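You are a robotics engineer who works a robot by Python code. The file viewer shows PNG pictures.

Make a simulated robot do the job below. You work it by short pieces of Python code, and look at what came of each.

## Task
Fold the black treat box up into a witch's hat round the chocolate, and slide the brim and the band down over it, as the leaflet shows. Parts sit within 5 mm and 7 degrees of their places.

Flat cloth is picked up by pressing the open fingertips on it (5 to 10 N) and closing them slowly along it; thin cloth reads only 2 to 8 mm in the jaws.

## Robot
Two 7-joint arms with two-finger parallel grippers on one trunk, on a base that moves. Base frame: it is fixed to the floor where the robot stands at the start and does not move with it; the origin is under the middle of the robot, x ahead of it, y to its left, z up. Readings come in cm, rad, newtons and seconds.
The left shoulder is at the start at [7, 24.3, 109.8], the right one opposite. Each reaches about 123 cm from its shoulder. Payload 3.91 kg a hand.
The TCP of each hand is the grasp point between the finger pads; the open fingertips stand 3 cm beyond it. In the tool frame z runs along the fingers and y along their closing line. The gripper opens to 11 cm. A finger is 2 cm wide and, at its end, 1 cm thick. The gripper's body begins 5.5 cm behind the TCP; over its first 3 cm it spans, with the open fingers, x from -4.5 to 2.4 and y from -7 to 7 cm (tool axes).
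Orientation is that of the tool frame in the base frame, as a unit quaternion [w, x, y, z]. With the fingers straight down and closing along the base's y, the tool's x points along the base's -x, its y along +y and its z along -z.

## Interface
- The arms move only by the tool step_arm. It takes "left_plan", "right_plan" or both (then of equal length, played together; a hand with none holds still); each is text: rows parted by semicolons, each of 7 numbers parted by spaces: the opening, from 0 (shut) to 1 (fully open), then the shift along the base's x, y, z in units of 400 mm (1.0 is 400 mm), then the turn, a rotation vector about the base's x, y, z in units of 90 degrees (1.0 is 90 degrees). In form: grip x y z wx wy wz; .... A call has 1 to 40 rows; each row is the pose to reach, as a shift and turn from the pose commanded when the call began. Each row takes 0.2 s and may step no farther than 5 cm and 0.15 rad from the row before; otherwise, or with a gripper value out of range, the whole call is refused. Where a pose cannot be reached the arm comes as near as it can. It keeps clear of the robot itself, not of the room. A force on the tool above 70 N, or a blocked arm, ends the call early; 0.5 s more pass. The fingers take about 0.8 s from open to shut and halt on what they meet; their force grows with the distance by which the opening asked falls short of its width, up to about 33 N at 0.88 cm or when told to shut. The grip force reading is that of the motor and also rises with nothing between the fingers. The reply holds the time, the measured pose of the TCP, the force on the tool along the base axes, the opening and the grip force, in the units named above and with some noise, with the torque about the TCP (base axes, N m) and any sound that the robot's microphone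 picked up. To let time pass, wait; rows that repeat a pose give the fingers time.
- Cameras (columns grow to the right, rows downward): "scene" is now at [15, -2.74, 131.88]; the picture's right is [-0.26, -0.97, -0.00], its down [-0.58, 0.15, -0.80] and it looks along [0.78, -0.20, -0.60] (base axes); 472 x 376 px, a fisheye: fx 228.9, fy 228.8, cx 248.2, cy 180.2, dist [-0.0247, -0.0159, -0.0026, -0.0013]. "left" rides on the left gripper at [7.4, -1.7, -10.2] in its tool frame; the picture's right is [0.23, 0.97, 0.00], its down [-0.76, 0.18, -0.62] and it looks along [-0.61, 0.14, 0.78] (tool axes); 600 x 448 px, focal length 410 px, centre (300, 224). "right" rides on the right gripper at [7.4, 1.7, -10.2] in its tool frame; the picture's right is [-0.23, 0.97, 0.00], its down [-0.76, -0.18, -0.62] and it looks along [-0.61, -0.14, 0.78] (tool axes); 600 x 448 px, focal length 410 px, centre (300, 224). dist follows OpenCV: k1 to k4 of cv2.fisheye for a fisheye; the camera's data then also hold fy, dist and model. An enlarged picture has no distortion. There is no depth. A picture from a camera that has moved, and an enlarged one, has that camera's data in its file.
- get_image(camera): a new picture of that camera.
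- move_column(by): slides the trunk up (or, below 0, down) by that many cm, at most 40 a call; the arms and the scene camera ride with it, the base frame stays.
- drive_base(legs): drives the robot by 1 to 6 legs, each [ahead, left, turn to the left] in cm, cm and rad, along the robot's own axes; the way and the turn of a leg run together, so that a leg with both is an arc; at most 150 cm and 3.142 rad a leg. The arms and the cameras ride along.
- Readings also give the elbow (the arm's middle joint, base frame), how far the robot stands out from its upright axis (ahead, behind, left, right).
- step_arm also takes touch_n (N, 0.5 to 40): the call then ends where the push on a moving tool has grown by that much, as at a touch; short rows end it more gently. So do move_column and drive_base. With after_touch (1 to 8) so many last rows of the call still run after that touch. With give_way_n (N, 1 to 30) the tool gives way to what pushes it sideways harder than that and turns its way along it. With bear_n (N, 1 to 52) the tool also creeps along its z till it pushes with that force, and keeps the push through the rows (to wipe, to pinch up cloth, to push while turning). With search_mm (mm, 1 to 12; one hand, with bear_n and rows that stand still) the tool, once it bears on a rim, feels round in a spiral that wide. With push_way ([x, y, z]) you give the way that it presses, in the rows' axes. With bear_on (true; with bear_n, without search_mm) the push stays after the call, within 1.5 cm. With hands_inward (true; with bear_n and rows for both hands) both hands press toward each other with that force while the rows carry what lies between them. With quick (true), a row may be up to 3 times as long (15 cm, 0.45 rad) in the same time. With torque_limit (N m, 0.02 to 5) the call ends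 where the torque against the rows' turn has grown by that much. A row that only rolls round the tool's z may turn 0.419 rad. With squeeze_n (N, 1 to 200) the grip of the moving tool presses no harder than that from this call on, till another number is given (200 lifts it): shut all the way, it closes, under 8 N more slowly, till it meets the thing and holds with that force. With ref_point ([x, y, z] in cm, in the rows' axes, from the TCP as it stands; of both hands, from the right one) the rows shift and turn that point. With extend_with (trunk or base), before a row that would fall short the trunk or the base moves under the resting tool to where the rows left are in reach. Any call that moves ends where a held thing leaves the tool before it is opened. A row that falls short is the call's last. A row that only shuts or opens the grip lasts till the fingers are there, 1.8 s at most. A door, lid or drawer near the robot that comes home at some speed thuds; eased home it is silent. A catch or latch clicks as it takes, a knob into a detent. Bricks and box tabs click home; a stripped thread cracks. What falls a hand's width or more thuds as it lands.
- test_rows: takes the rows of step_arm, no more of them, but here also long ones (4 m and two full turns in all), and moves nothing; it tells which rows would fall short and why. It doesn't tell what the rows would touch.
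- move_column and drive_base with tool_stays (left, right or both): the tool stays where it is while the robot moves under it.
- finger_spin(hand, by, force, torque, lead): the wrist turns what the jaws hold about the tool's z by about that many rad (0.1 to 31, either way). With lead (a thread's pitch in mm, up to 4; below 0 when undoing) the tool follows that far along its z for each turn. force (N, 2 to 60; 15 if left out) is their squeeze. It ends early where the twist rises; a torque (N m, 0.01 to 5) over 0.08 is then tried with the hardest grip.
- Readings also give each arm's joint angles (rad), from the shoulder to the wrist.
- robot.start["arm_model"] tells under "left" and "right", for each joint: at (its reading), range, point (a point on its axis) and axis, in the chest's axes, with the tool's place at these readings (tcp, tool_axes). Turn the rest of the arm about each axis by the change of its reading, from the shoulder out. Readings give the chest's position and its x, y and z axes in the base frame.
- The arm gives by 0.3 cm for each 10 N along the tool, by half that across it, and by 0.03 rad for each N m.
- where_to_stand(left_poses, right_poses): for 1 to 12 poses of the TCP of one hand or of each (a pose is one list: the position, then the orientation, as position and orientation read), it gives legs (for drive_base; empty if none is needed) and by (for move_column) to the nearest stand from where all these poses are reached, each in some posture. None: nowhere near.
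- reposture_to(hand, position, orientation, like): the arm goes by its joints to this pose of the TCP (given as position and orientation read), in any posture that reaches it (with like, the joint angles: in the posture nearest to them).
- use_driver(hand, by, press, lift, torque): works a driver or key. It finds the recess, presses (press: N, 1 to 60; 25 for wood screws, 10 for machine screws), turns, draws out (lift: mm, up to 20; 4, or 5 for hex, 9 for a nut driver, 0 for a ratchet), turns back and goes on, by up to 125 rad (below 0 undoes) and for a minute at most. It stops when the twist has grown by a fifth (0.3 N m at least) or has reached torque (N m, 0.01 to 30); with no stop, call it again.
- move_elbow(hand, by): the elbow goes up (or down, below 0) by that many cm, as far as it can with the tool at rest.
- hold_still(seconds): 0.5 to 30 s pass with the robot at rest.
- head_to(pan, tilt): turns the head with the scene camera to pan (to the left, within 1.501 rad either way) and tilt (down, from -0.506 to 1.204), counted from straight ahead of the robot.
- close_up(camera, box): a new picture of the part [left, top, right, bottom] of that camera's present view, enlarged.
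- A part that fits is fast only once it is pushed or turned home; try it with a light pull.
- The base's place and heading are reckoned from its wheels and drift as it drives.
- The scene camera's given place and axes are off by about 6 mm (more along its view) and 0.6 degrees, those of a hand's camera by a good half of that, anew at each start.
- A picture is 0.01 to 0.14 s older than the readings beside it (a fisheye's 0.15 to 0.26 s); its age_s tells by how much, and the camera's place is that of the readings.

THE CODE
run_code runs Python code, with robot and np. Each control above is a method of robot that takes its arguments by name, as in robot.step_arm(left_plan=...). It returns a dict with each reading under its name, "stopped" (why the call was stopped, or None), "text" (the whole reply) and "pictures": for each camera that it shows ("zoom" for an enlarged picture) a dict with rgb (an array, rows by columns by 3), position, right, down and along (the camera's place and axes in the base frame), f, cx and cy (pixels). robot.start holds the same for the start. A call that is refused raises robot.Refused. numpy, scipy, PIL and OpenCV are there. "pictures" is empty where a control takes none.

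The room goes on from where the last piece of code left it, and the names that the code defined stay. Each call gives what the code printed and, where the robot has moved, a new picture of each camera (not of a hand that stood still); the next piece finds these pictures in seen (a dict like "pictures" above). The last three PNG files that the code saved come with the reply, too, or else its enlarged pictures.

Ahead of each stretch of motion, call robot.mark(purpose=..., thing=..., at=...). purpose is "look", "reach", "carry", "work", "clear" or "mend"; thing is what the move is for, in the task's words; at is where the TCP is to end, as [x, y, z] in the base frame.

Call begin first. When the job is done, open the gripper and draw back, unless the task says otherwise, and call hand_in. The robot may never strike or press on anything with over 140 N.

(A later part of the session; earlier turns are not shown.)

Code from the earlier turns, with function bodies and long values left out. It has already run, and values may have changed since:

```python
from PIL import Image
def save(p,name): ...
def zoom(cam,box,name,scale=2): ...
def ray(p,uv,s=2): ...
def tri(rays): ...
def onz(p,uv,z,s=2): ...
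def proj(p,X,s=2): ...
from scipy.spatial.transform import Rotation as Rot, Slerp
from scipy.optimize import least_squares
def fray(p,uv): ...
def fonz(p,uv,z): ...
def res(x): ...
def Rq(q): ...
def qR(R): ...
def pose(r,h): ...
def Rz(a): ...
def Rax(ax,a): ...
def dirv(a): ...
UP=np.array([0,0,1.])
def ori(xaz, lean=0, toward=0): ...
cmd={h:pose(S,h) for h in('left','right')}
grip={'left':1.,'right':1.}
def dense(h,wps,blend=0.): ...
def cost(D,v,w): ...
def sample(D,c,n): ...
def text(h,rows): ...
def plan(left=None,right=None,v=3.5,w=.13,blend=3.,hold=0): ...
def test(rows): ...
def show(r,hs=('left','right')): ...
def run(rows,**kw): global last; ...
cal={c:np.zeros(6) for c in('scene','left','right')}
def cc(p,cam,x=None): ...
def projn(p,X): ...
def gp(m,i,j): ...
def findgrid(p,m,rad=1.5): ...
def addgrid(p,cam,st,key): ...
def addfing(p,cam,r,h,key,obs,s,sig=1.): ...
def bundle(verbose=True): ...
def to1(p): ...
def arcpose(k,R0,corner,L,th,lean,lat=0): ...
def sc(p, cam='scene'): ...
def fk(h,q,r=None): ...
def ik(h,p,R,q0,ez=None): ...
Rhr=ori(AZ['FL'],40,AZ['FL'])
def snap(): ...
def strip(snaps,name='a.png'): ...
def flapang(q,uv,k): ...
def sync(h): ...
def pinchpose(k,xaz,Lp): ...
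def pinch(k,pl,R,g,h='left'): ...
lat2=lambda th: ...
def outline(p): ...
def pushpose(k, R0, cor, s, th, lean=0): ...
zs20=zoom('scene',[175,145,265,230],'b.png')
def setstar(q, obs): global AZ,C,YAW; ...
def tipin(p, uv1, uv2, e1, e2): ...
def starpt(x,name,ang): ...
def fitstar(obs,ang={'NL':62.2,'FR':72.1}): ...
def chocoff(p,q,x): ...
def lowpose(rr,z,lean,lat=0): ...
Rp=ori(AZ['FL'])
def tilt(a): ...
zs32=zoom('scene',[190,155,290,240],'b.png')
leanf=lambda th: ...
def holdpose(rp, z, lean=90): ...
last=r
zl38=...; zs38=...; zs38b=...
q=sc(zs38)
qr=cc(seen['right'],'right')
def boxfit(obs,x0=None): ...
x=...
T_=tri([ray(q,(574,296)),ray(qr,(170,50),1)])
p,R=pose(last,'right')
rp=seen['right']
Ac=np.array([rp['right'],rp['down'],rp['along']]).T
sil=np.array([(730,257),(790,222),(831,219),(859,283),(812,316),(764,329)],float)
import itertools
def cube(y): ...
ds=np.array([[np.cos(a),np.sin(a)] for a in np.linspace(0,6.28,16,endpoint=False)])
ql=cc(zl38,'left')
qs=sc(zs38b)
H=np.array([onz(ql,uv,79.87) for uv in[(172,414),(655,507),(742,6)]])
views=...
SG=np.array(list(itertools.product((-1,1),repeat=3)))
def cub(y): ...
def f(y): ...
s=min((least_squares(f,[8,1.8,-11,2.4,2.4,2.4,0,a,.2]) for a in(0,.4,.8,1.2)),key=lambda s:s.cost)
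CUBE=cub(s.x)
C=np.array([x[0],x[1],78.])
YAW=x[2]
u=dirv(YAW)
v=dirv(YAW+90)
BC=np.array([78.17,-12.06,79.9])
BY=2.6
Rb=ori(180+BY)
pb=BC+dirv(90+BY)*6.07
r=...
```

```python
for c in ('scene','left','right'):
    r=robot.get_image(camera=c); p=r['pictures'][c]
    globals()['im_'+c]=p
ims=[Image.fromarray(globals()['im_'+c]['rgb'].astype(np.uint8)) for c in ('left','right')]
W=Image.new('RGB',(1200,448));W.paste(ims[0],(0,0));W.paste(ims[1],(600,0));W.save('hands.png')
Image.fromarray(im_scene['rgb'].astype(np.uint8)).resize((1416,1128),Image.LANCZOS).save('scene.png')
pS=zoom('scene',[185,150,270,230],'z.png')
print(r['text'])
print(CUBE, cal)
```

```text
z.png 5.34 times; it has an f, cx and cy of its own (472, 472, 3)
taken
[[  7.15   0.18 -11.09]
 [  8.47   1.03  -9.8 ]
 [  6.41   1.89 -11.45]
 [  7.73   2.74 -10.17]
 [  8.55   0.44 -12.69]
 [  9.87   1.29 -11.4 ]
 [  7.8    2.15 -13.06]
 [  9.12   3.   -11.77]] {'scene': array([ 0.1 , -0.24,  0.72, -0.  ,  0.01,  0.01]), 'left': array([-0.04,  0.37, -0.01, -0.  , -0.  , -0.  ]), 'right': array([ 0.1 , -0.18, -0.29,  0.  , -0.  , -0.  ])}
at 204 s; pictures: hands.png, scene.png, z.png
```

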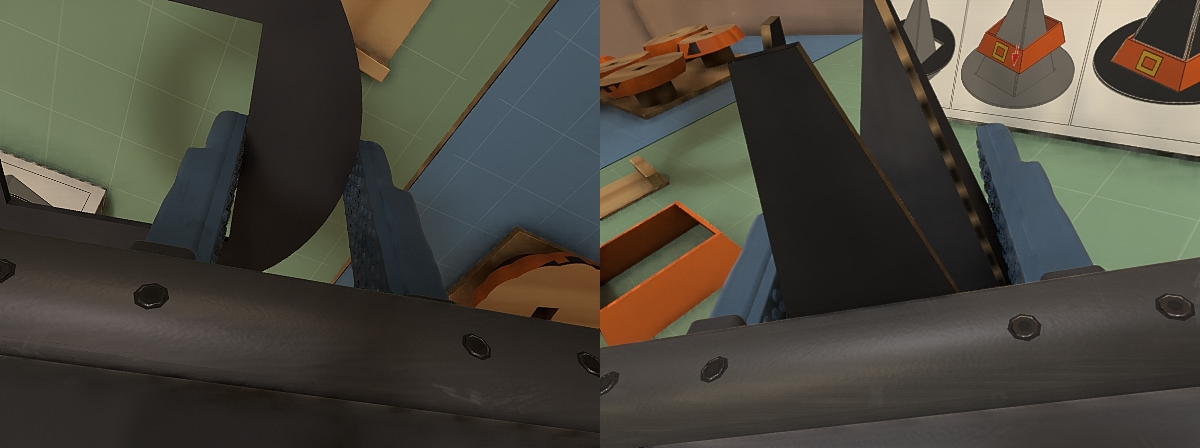

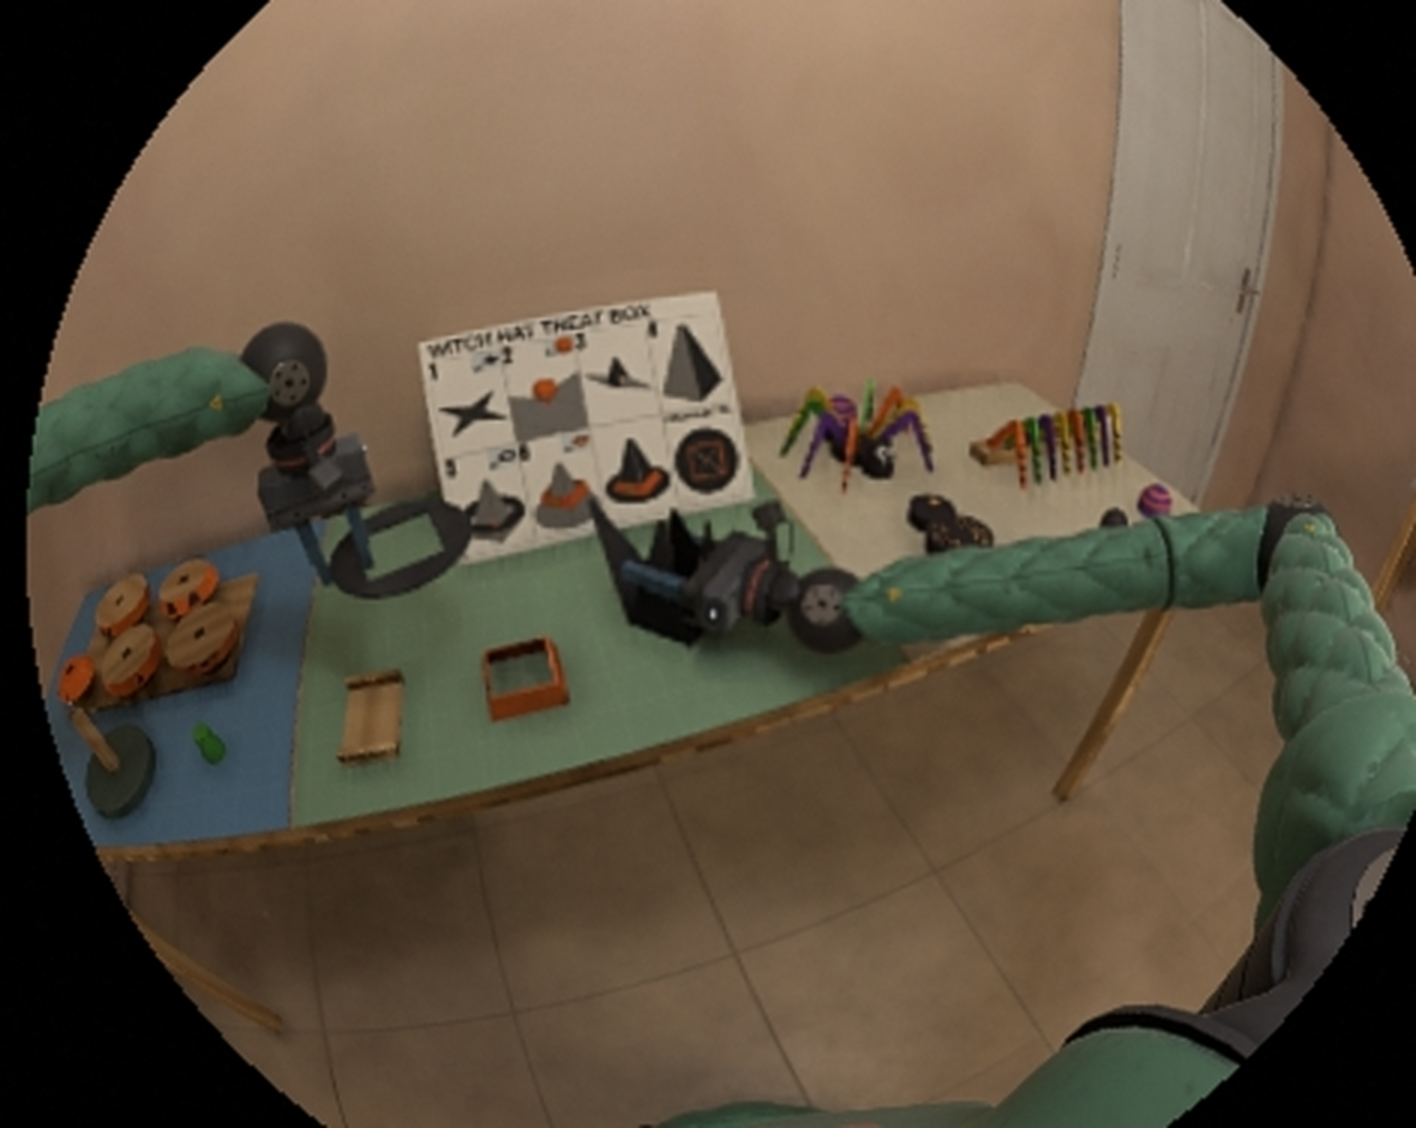

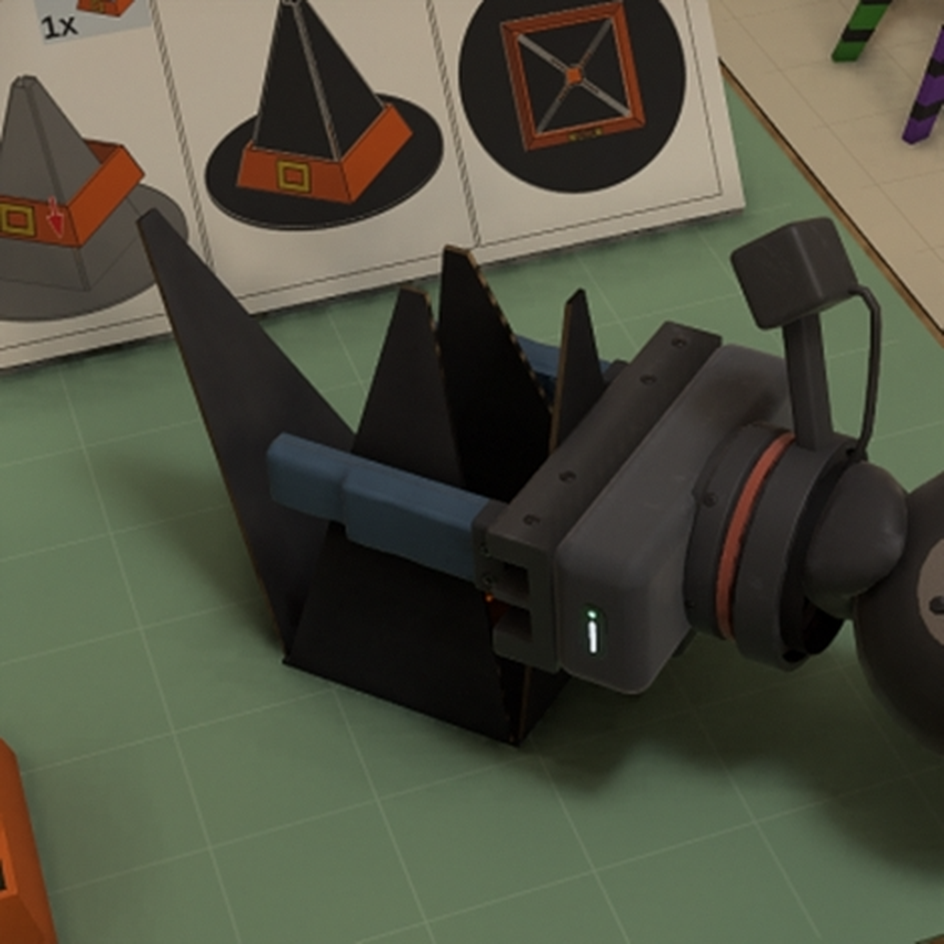

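```python
q=sc(pS)
qr=cc(im_right,'right')
x=boxfit([(q,45,(286,661),2,1),(q,135,(517,741),2,1),(q,'FL',(147,213),2,.7),(q,'NL',(414,290),2,.7),(q,'FR',(457,248),2,.7),(q,'NR',(576,295),2,.7)])
print(C,YAW)
for k in ('FL','NL','NR','FR'):
    ang=dict(zip(('FL','NL','NR','FR'),x[3:7]))
    P=starpt([x[0],x[1],78,x[2],0,0],k,ang); print(k,P,(P-C)@u,(P-C)@v,P[2]-78, proj(qr,P,1))
print(last['text'])
```

```text
box [ 87.3  -47.79  49.12  63.85 101.59  88.86 103.08] [-1.53 -1.35  1.78  1.89 -0.09 -0.38 -0.42 -0.64 -0.03 -0.02  0.11 -0.38 -0.    0.   -0.    0.  ]
[ 87.22 -47.81  78.  ] 49.17321878608845
FL [ 94.08 -39.95  90.67] 10.438848350731433 -0.05633892162728342 12.667160155160474 [273.34 -10.21]
NL [ 86.25 -46.88  91.81] 0.07031758525255873 1.3399253358875909 13.814436160538207 [166.07  30.17]
NR [ 84.36 -51.17  92.1 ] -4.4094079895144285 -0.04274915934062381 14.0972304768475 [165.3   71.46]
FR [ 88.08 -48.46  91.74] 0.06810429190096094 -1.078332345706909 13.736733885509054 [279.57   4.61]
t: 203.9
left_position: [84.51, -13.89, 96.08]
left_orientation: [0.002, -0.17, 0.985, 0.002]
left_ft_force: [0.6, -0.5, -0.8]
left_torque: [0.05, 0.02, 0.02]
left_gripper_width: 3.75
left_grip_force: 12.1
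left_joint angles: [1.99, 0.883, -1.972, 1.986, -1.37, 1.401, -1.77]
left_elbow: [54.99, 26.28, 123.26]
right_position: [87.9, -46.93, 85.63]
right_orientation: [-0.295, 0.642, 0.292, 0.645]
right_ft_force: [-1.3, 0.5, 0.5]
right_torque: [0.03, 0.0, 0.02]
right_gripper_width: 5.75
right_grip_force: 0.0
right_joint angles: [1.302, 0.969, -1.744, 2.087, -1.011, -0.419, -0.86]
right_elbow: [52.88, -104.17, 100.04]
left joints allow a turn about the tool's z of: [1.222, -4.887]
trunk travel left (down, up): [-54.1, 39.9]
robot x, y, heading: [13.76, -37.7, 0.001]
stands out: [79.1, 27.0, 73.1, 75.2]
chest position: [14.7, -37.63, 109.59]
chest axes: [[1.0, 0.0025, -0.0089], [-0.0025, 1.0, 0.0001], [0.0089, -0.0001, 1.0]]
head pan, tilt: [-0.258, 0.632]
at 204 s; pictures: none, as the robot has not moved
```

```python
C=np.array([x[0],x[1],78.]);YAW=x[2];AZ={'FL':YAW,'NL':YAW+90,'NR':YAW-180,'FR':YAW-90}
u=dirv(YAW);v=dirv(YAW+90);BX=np.array([u,v,UP]).T
def tob(P): return (np.array(P)-C)@BX
def fromb(p): return C+BX@np.array(p,float)
from PIL import ImageDraw
pZ=zoom('scene',[228,162,272,204],'z.png');qz=cc(pZ,'scene')
# use the same correction as the wide zoom
qz.update(position=q['position'])
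im=Image.open('z.png');d=ImageDraw.Draw(im)
pr,Rr=cmd['right']
pts=[proj(qz,pr+Rr@c) for c in CUBE]
for i in range(8):
    for b in (1,2,4):
        if not i&b: d.line([tuple(pts[i]),tuple(pts[i|b])],fill=(255,255,0))
    d.text(tuple(pts[i]),str(i),fill=(255,0,0))
ang=dict(zip(('FL','NL','NR','FR'),x[3:7]))
t=proj(qz,starpt([x[0],x[1],78,x[2],0,0],'NR',ang));d.ellipse([t[0]-3,t[1]-3,t[0]+3,t[1]+3],outline=(0,255,0))
im.save('z.png')
print(np.array([tob(pr+Rr@c) for c in CUBE]))
print(tob(qr['position']), tob(im_right['position']))
print(tri([ray(q,(576,295)),ray(qr,(166,53),1)]), tob(tri([ray(q,(576,295)),ray(qr,(166,53),1)])[0]))
```

```text
z.png 7.69 times; it has an f, cx and cy of its own (472, 472, 3)
[[-10.14  -0.26  14.75]
 [ -8.86  -1.13  16.07]
 [-10.52  -1.97  14.01]
 [ -9.24  -2.83  15.33]
 [-11.75  -0.51  16.15]
 [-10.47  -1.37  17.47]
 [-12.13  -2.21  15.4 ]
 [-10.85  -3.08  16.72]]
[-9.17 -1.85 15.21] [-9.05 -1.68 14.92]
(array([ 84.4 , -51.16,  92.18]), [0.11, 0.11]) [-4.45 -0.02 14.18]
at 204 s; pictures: z.png
```

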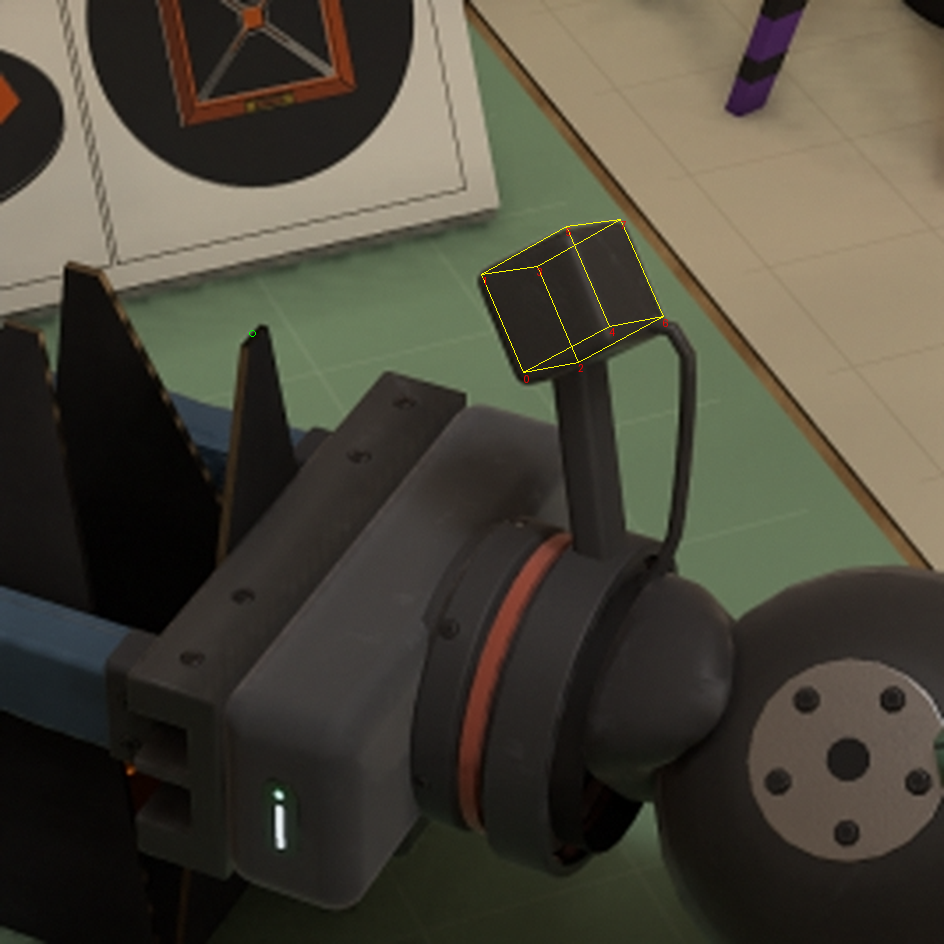

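```python
BC=np.array([0,-6.07,2.3])  # brim centre, underside, in the left tool frame
def brimpose(uE,zE,tau,vc):
    R=Rax(v,tau)@ori(YAW+180)
    return fromb((uE,vc,zE))-R@(BC+np.array([-4.13,0,0])),R
P0=brimpose(12.6,13.0,21,1.6)
print(P0)
full=plan(left=[(*P0,0),(*brimpose(11.3,11.0,21,1.6),0),(*brimpose(5.6,12.5,18,1.6),0),(*brimpose(3.2,12.5,14,1.6),0),(*brimpose(4.1,11.4,0,.4),0),(*brimpose(4.1,6.9,0,.4),0)])
test(full)
rows=plan(left=[(*brimpose(15.5,14.0,20,6.),0),(*P0,0)],v=3.0,w=.1,blend=2.5)
r=test(rows)
if 'every row' in r['text']:
    robot.mark(purpose='carry',thing='brim',at=[float(a) for a in P0[0]])
    run(rows)
    pS=zoom('scene',[175,135,270,230],'z.png')
```

```text
(array([ 87.76, -35.53,  94.63]), array([[-0.61, -0.76, -0.23],
       [-0.71,  0.65, -0.27],
       [ 0.36, -0.  , -0.93]]))
14 rows: every row is in reach
10 rows: every row is in reach
t 206.4 stopped: None []
left [ 87.82 -35.41  94.7 ] err [0.06 0.12 0.07] rot [ 0.22 -0.15 -0.37] F [0.1, -0.2, 0.1] T [0.02, 0.04, 0.01] w 3.75 gf 12.3 
   q [1.861, 0.56, -1.887, 1.747, -1.009, 1.243, -1.257] elbow [66.35, 12.49, 122.19]
z.png 4.70 times; it has an f, cx and cy of its own (472, 472, 3)
at 206 s; pictures: scene, right, left, z.png
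```

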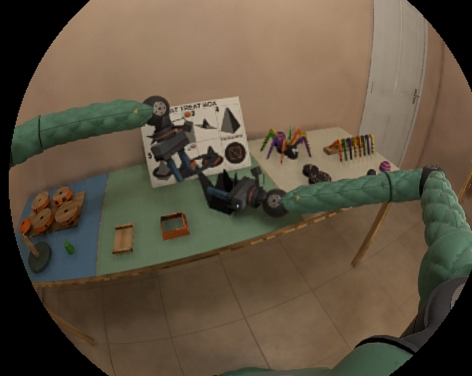

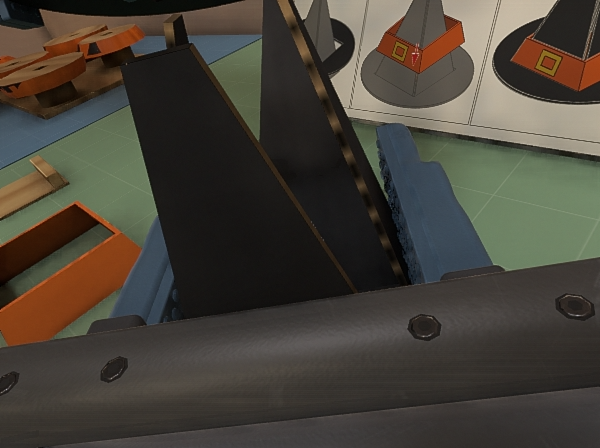

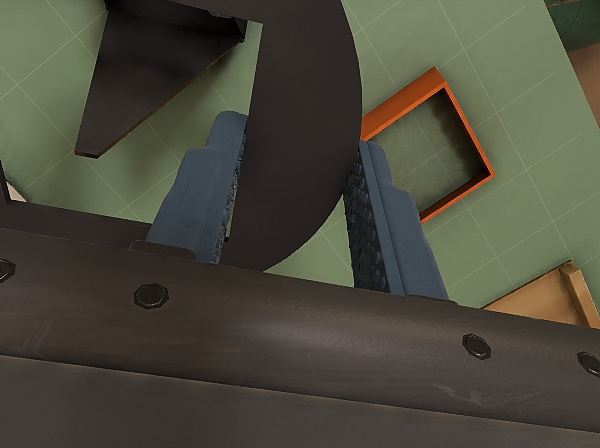

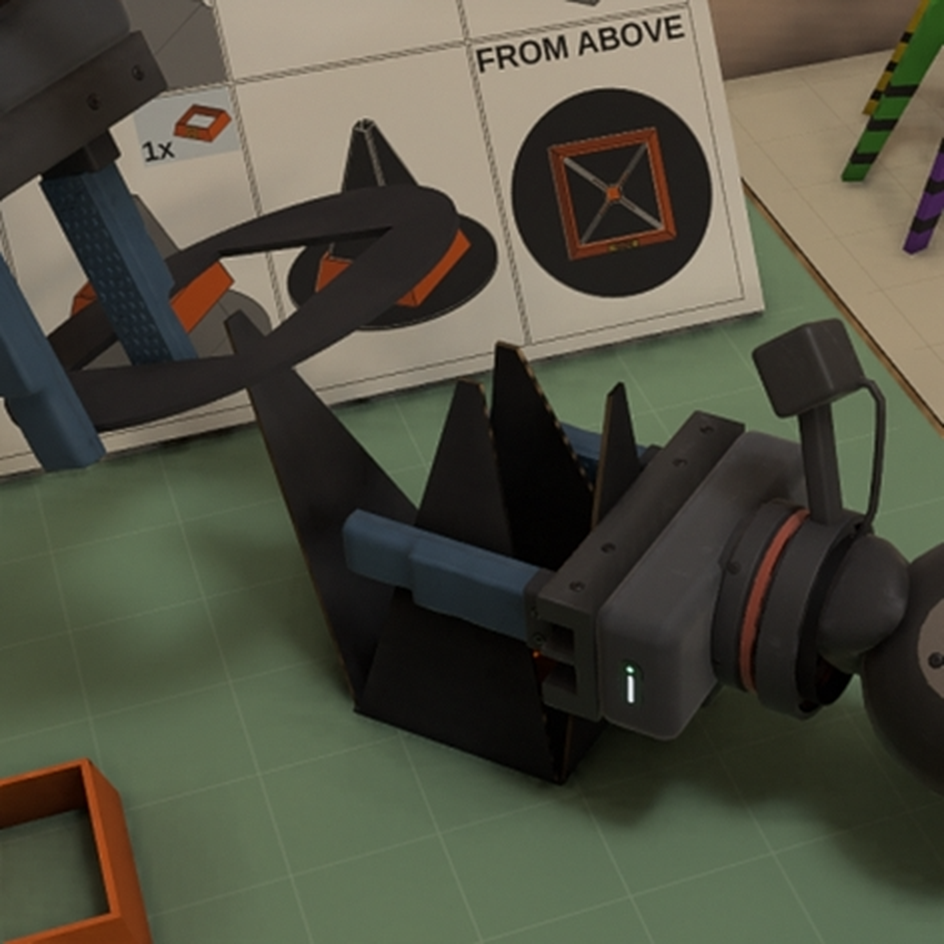

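```python
def brimpts(P,R,zt=2.0):
    hole=[P+R@np.array([a*4.13,-6.07+b*4.13,zt]) for a,b in((1,1),(1,-1),(-1,-1),(-1,1),(1,1))]
    rim=[P+R@np.array([8*np.cos(t),-6.07+8*np.sin(t),zt]) for t in np.linspace(0,2*np.pi,73)]
    return hole,rim
def overlay(q,name,lines,s=2,col=(255,255,0)):
    im=Image.fromarray(q['rgb'].astype(np.uint8));im=im.resize((im.width*s,im.height*s),Image.LANCZOS)
    im=im.point(lambda a:255*(a/255)**.7);d=ImageDraw.Draw(im)
    for L in lines:
        pp=[tuple(proj(q,X,s)) for X in L]
        if len(pp)==1: t=pp[0];d.ellipse([t[0]-3,t[1]-3,t[0]+3,t[1]+3],outline=(0,255,0))
        else: d.line(pp,fill=col)
    im.save(name)
q=sc(pS);ql=cc(seen['left'],'left')
tips=[[starpt([x[0],x[1],78,x[2],0,0],k,ang)] for k in ang]
overlay(q,'a.png',list(brimpts(*cmd['left']))+tips)
overlay(ql,'b.png',list(brimpts(*pose(last,'left')))+tips)
X,e=tri([ray(q,(234,313)),ray(ql,(86,155),1)]);print(tob(X),e)
```

```text
[10.67 -0.24 12.51] [0.03, 0.03]
at 206 s; pictures: a.png, b.png
```

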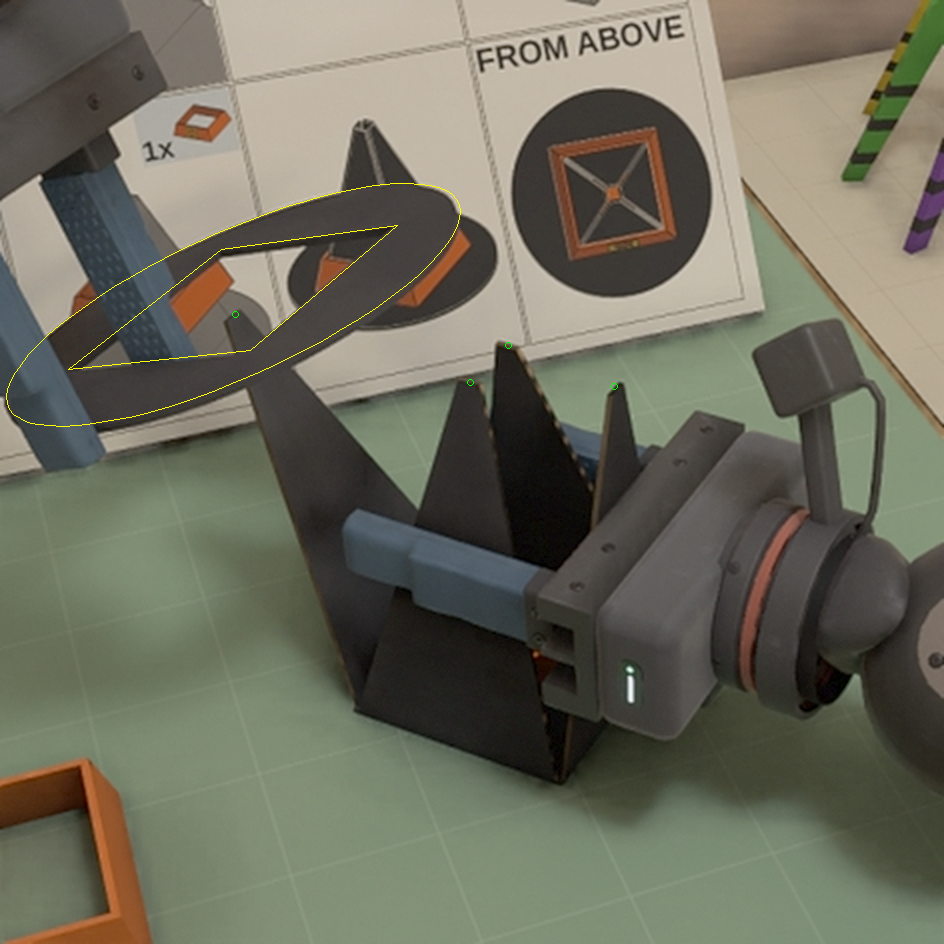

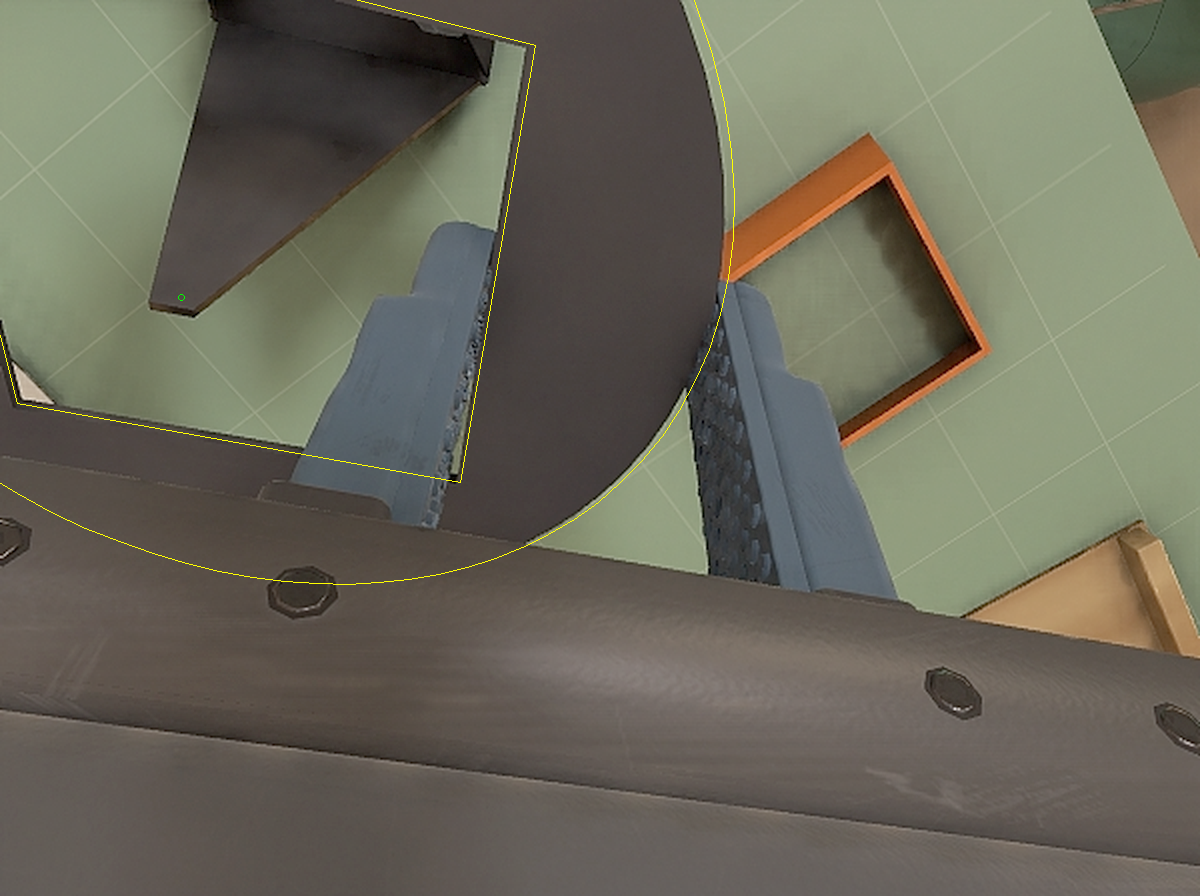

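```python
def arc(th,s=12.4):
    t=np.radians(th);return 4.2+s*np.cos(t)+.1*np.sin(t),.12+s*np.sin(t)-.1*np.cos(t)
wps=[(*brimpose(11.6,11.2,21,1.6),0),(*brimpose(10.5,10.9,21,1.6),0)]+[(*brimpose(*arc(th),tau,1.6),0) for th,tau in((64,21),(69,21),(74,20),(79,19),(84,17.5),(88,16))]
rows=plan(left=wps,v=.7,w=.05,blend=.5)
r=test(rows)
if 'every row' in r['text']:
    robot.mark(purpose='work',thing='fourth flap of the treat box',at=[float(a) for a in wps[-1][0]])
    run(rows)
    pS=zoom('scene',[185,140,270,225],'z.png')
```

```text
16 rows: every row is in reach
t 210.0 stopped: None []
left [ 82.33 -41.56  93.79] err [-0.08  0.15 -0.07] rot [ 0.1  -0.05 -0.24] F [0.4, -0.3, -0.6] T [0.0, 0.02, -0.02] w 3.75 gf 12.5 
   q [1.901, 0.471, -1.913, 1.852, -1.091, 1.169, -1.072] elbow [67.88, 8.33, 124.49]
z.png 5.33 times; it has an f, cx and cy of its own (472, 472, 3)
at 210 s; pictures: scene, left, z.png
```

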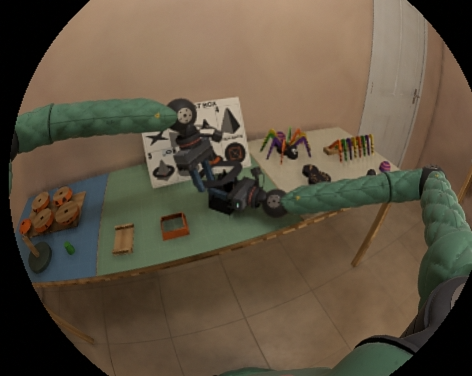

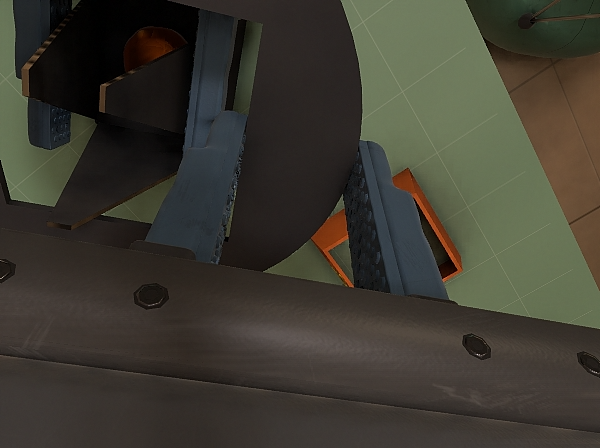

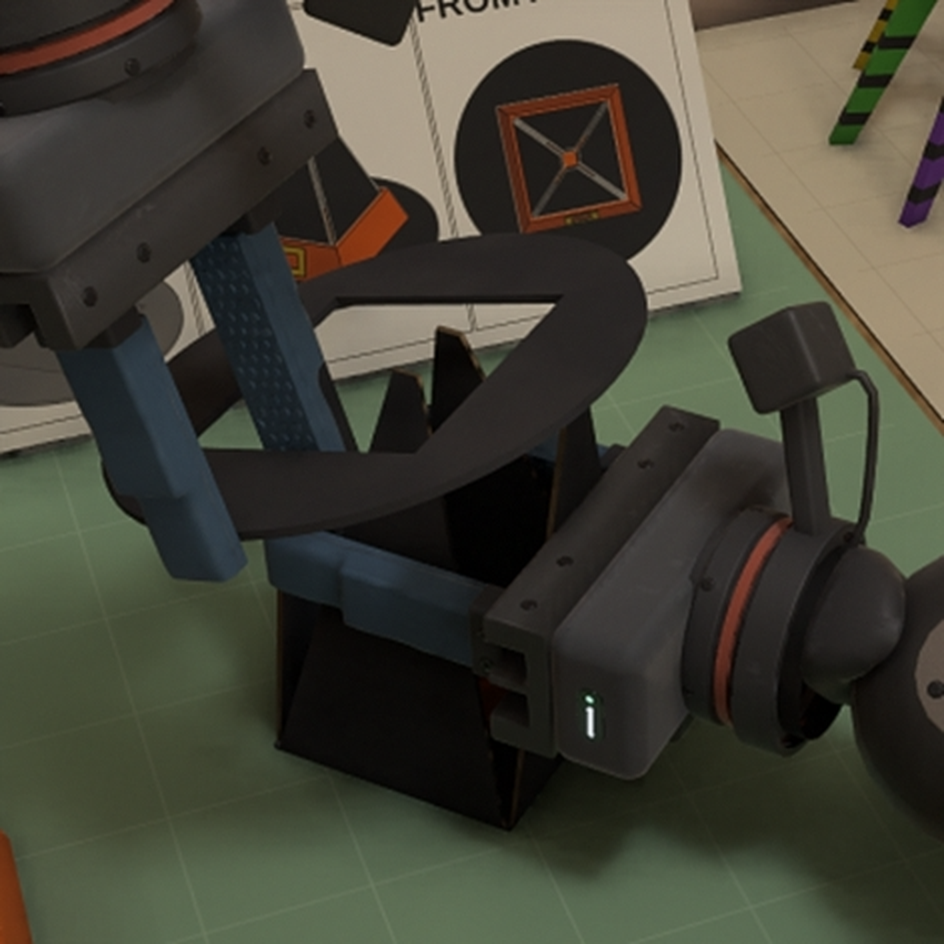

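```python
pR=robot.get_image(camera='right')['pictures']['right'];qr=cc(pR,'right')
q=sc(pS)
overlay(q,'a.png',list(brimpts(*cmd['left']))+tips)
overlay(qr,'b.png',list(brimpts(*cmd['left'],2.3))+tips)
def clear(P,R):
    pr,Rr=cmd['right'];Cw=np.array([pr+Rr@c for c in CUBE]);c0=Cw.mean(0)
    ax=np.array([Cw[1]-Cw[0],Cw[2]-Cw[0],Cw[4]-Cw[0]]);hl=np.linalg.norm(ax,axis=1)/2;ax=ax/(2*hl[:,None])
    pts=np.array([P+R@np.array([8*np.cos(t),-6.07+8*np.sin(t),zt]) for t in np.linspace(0,2*np.pi,360) for zt in(2,2.3)])
    dd=np.maximum(np.abs((pts-c0)@ax.T)-hl-.1,0)
    t=(fromb((-4.55,0,14.2))-P)@R
    return round(float(np.linalg.norm(dd,axis=1).min()),2),'NR tip inside by',round(4.13-t[0],2),'below by',round(t[2]-2.3,2)
for a in [(4.7,12.5,16,1.6),(3.6,12.5,15,1.8),(3.1,12.5,14,2),(2.9,12.5,12,2),(2.9,12.4,8,2),(3.1,12.2,4,1.8),(3.5,11.7,1,1),(3.9,11.4,0,.4)]:
    print(a,clear(*brimpose(*a)))
```

```text
(4.7, 12.5, 16, 1.6) (2.12, 'NR tip inside by', np.float64(-1.1), 'below by', np.float64(0.92))
(3.6, 12.5, 15, 1.8) (1.15, 'NR tip inside by', np.float64(-0.05), 'below by', np.float64(0.47))
(3.1, 12.5, 14, 2) (0.82, 'NR tip inside by', np.float64(0.43), 'below by', np.float64(0.2))
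(2.9, 12.5, 12, 2) (0.81, 'NR tip inside by', np.float64(0.62), 'below by', np.float64(-0.11))
(2.9, 12.4, 8, 2) (1.2, 'NR tip inside by', np.float64(0.63), 'below by', np.float64(-0.75))
(3.1, 12.2, 4, 1.8) (1.88, 'NR tip inside by', np.float64(0.49), 'below by', np.float64(-1.46))
(3.5, 11.7, 1, 1) (2.8, 'NR tip inside by', np.float64(0.17), 'below by', np.float64(-2.36))
(3.9, 11.4, 0, 0.4) (3.34, 'NR tip inside by', np.float64(-0.19), 'below by', np.float64(-2.8))
at 210 s; pictures: a.png, b.png
```

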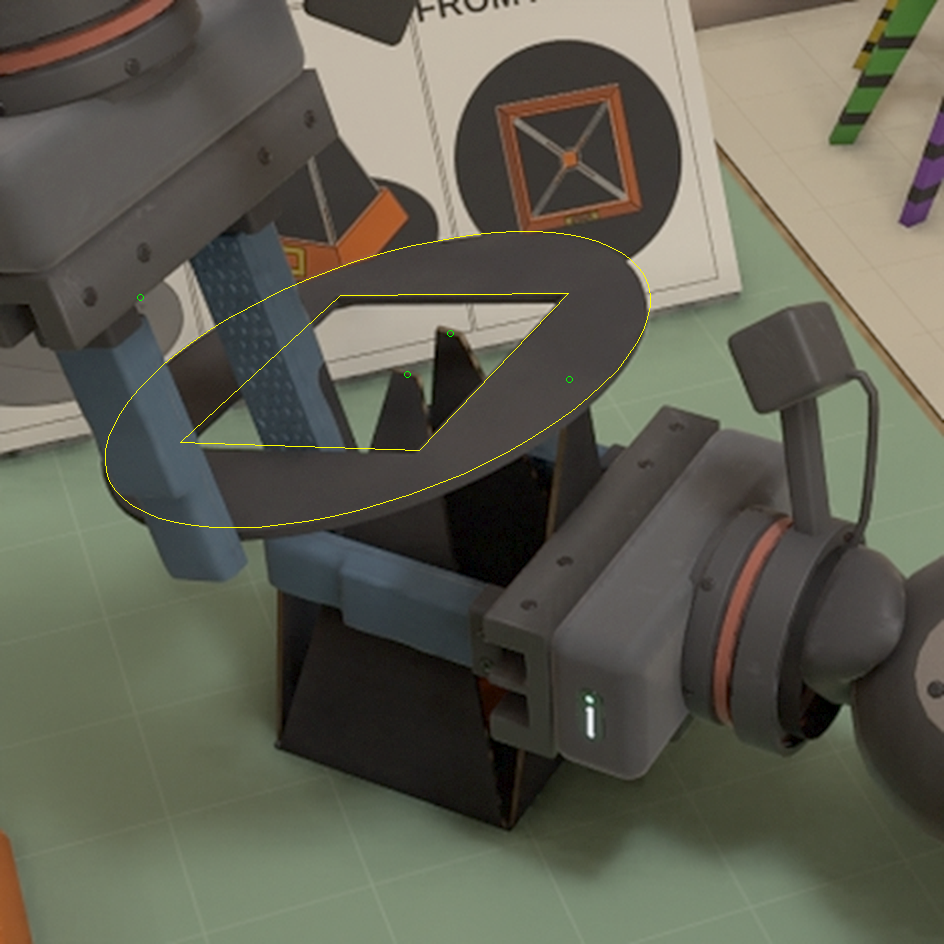

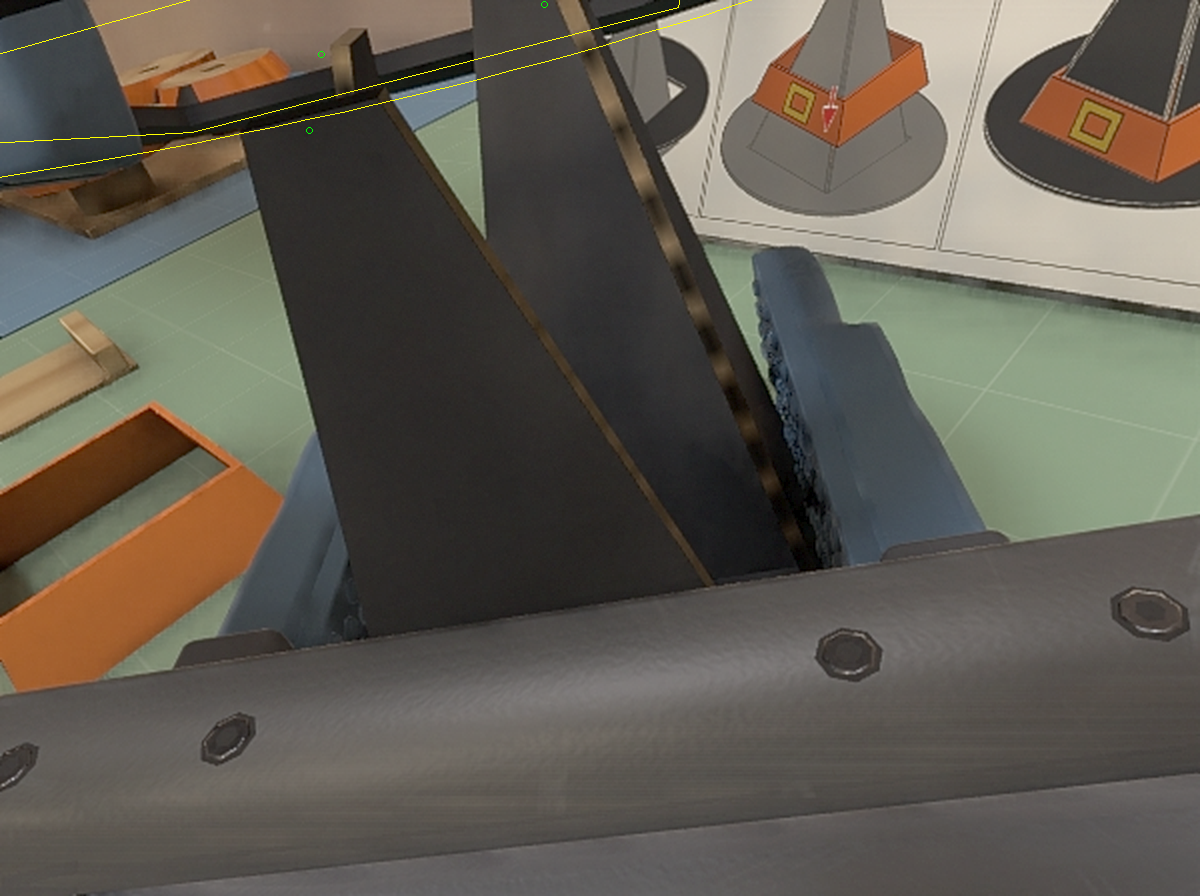

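```python
wps=[(*brimpose(*a),0) for a in [(3.6,12.55,15.5,1.8),(2.95,12.55,14.5,2),(2.85,12.5,12,2),(2.85,12.4,8,2),(3.1,12.1,4,1.5),(3.7,11.3,0,.5)]]
rows=plan(left=wps,v=.5,w=.035,blend=.2)
r=test(rows)
if 'every row' in r['text']:
    robot.mark(purpose='carry',thing='brim',at=[float(a) for a in wps[-1][0]])
    run(rows)
    pS=zoom('scene',[185,140,270,225],'z.png')
    pR=robot.get_image(camera='right')['pictures']['right'];Image.fromarray(pR['rgb'].astype(np.uint8)).save('r.png')
```

```text
14 rows: every row is in reach
t 213.8 stopped: None []
left [ 81.97 -43.76  91.56] err [-0.08  0.05 -0.04] rot [ 0.51 -0.02 -0.09] F [-0.3, 0.1, -0.3] T [0.01, 0.05, 0.01] w 3.75 gf 12.4 
   q [1.986, 0.339, -2.019, 1.88, -1.278, 1.187, -0.892] elbow [68.66, 1.58, 129.06]
z.png 5.33 times; it has an f, cx and cy of its own (472, 472, 3)
at 214 s; pictures: scene, left, z.png, r.png
```

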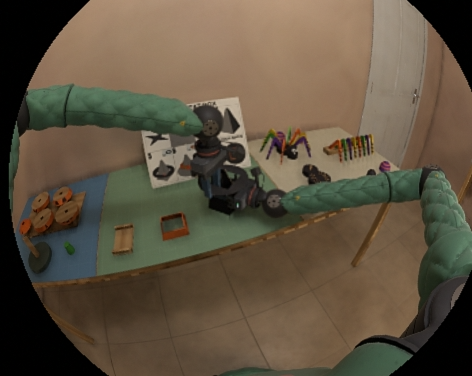

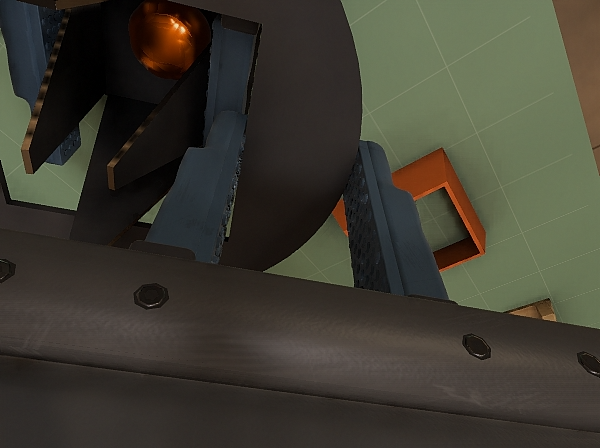

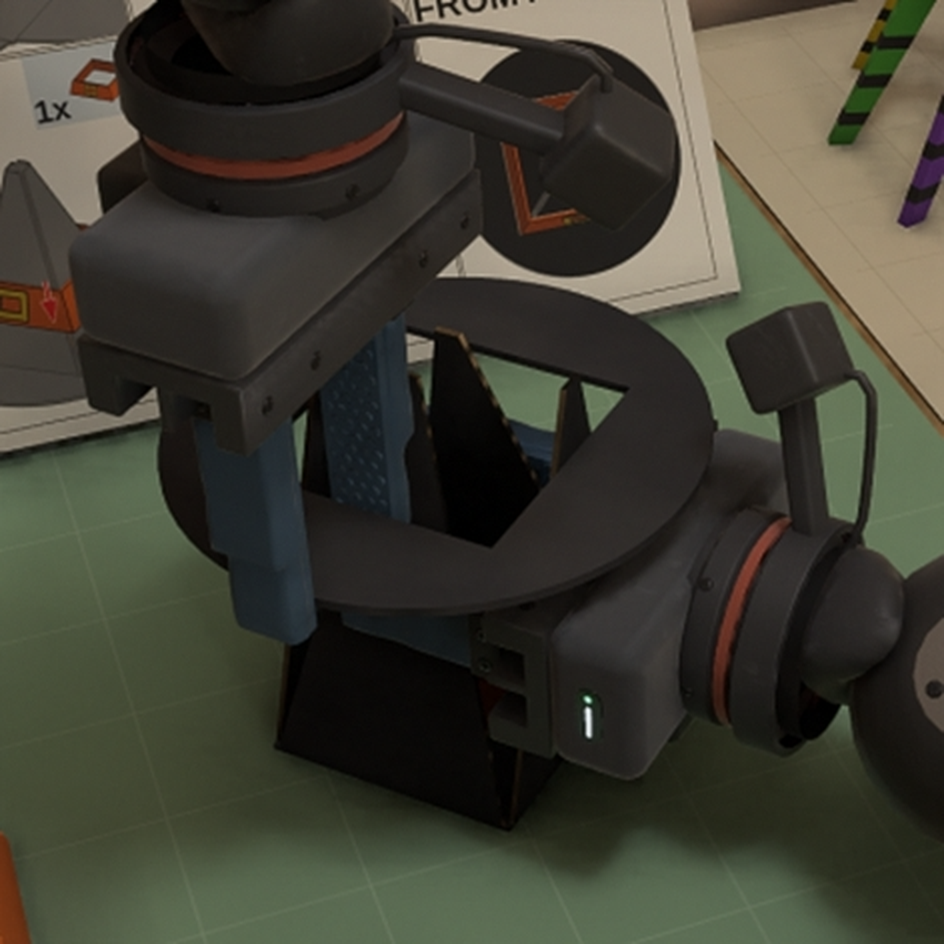

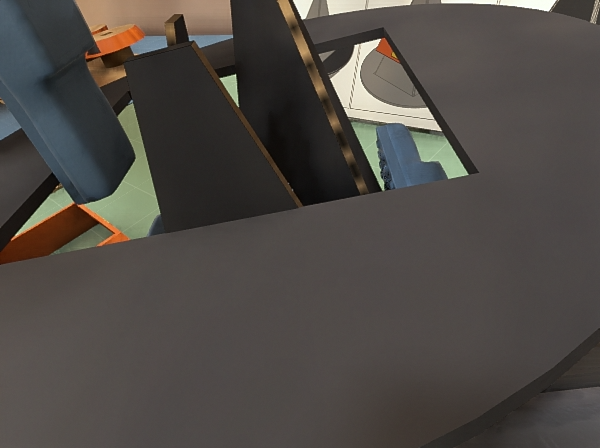

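```python
def presspose(u0,v0,z,lean):
    R=ori(AZ['FL'],lean,AZ['FL']);return fromb((u0,v0,z))-R@np.array([-1,0,3.]),R
def join(L,Rr,l0=0,r0=0):
    L=[(*cmd['left'],grip['left'])]*l0+L;Rr=[(*cmd['right'],grip['right'])]*r0+Rr
    n=max(len(L),len(Rr));return {'left':L+[L[-1]]*(n-len(L)),'right':Rr+[Rr[-1]]*(n-len(Rr))}
pr,Rr0=cmd['right']
test(plan(right=[(pr-u*9,Rr0,1),(*presspose(-10,.4,8.8,74),1),(*presspose(0,.4,8.4,72),1),(*presspose(0,0,1,60),1)]))
op=[(pr,Rr0,g) for g in(.58,.65,.73,.82)]
g0=grip['right'];grip['right']=.82
Rrows=op+plan(right=[(pr-u*1.5,Rr0,1),(pr-u*8,Rr0,1),(*presspose(-10.2,.4,8.8,74),1)],v=2.0,w=.07,blend=1.5)['right'];grip['right']=g0
Lc=brimpose(4.1,11.3,0,.6);Ld=brimpose(4.13,7.6,0,.6)
pl,Rl=cmd['left']
n=len(Rrows)
Lrows=[(pl+(Lc[0]-pl)*min(1,max(0,(i-4)/(n-6))),Rl,0) for i in range(n)]+[(Lc[0]+(Ld[0]-Lc[0])*t,Rl,0) for t in(.1,.28,.5,.72,.9,1)]
rows=join(Lrows,Rrows)
for a,b in zip(rows['left'],rows['right']): print(tob(a[0]+a[1]@BC),tob(b[0]+b[1]@np.array([1,0,3.])),round(b[2],2))
r=test(rows)
```

```text
11 rows: every row is in reach
[-0.43  0.5  11.3 ] [ 3.95 -0.22  8.6 ] 0.58
[-0.43  0.5  11.3 ] [ 3.95 -0.22  8.6 ] 0.65
[-0.43  0.5  11.3 ] [ 3.95 -0.22  8.6 ] 0.73
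[-0.43  0.5  11.3 ] [ 3.95 -0.22  8.6 ] 0.82
[-0.43  0.5  11.3 ] [ 3.17 -0.22  8.6 ] 0.92
[-0.38  0.51 11.3 ] [ 1.62 -0.22  8.6 ] 1.0
[-0.33  0.52 11.3 ] [-0.33 -0.22  8.6 ] 1.0
[-0.28  0.54 11.3 ] [-2.27 -0.22  8.6 ] 1.0
[-0.23  0.55 11.3 ] [-4.15 -0.18  8.79] 1.0
[-0.18  0.56 11.3 ] [-5.54 -0.05  9.17] 1.0
[-0.13  0.58 11.3 ] [-6.89  0.1   9.69] 1.0
[-0.08  0.59 11.3 ] [-8.26  0.25 10.2 ] 1.0
[-0.03  0.6  11.3 ] [-9.19  0.35 10.54] 1.0
[-0.03  0.6  11.3 ] [-9.65  0.4  10.72] 1.0
[-0.03  0.6  10.93] [-9.65  0.4  10.72] 1.0
[-0.02  0.6  10.26] [-9.65  0.4  10.72] 1.0
[-0.01  0.6   9.45] [-9.65  0.4  10.72] 1.0
[-0.01  0.6   8.64] [-9.65  0.4  10.72] 1.0
[-0.    0.6   7.97] [-9.65  0.4  10.72] 1.0
[-0.   0.6  7.6] [-9.65  0.4  10.72] 1.0
20 rows: every row is in reach
at 214 s; pictures: scene
```

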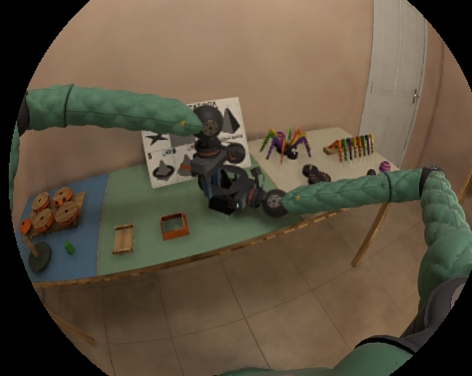

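```python
robot.mark(purpose='carry',thing='brim',at=[float(a) for a in Ld[0]])
run(rows)
pS=zoom('scene',[185,145,270,230],'z.png')
```

```text
t 223.7 stopped: None []
left [ 82.32 -43.18  87.94] err [0.07 0.24 0.04] rot [ 0.35 -0.22 -0.09] F [0.0, -0.4, 0.9] T [-0.01, -0.01, -0.01] w 3.75 gf 12.6 
   q [1.95, 0.335, -2.053, 1.878, -1.323, 1.147, -0.883] elbow [69.51, 1.59, 127.3]
right [ 78.53 -57.08  88.58] err [-0.08  0.13 -0.01] rot [ 0.38 -0.27  0.05] F [0.0, 0.2, 0.3] T [-0.03, -0.03, 0.0] w 10.97 gf 0.1 
   q [1.726, 1.225, -2.115, 2.323, -0.421, -0.264, -1.321] elbow [42.29, -111.57, 111.03]
z.png 5.32 times; it has an f, cx and cy of its own (472, 472, 3)
at 224 s; pictures: scene, right, left, z.png
```

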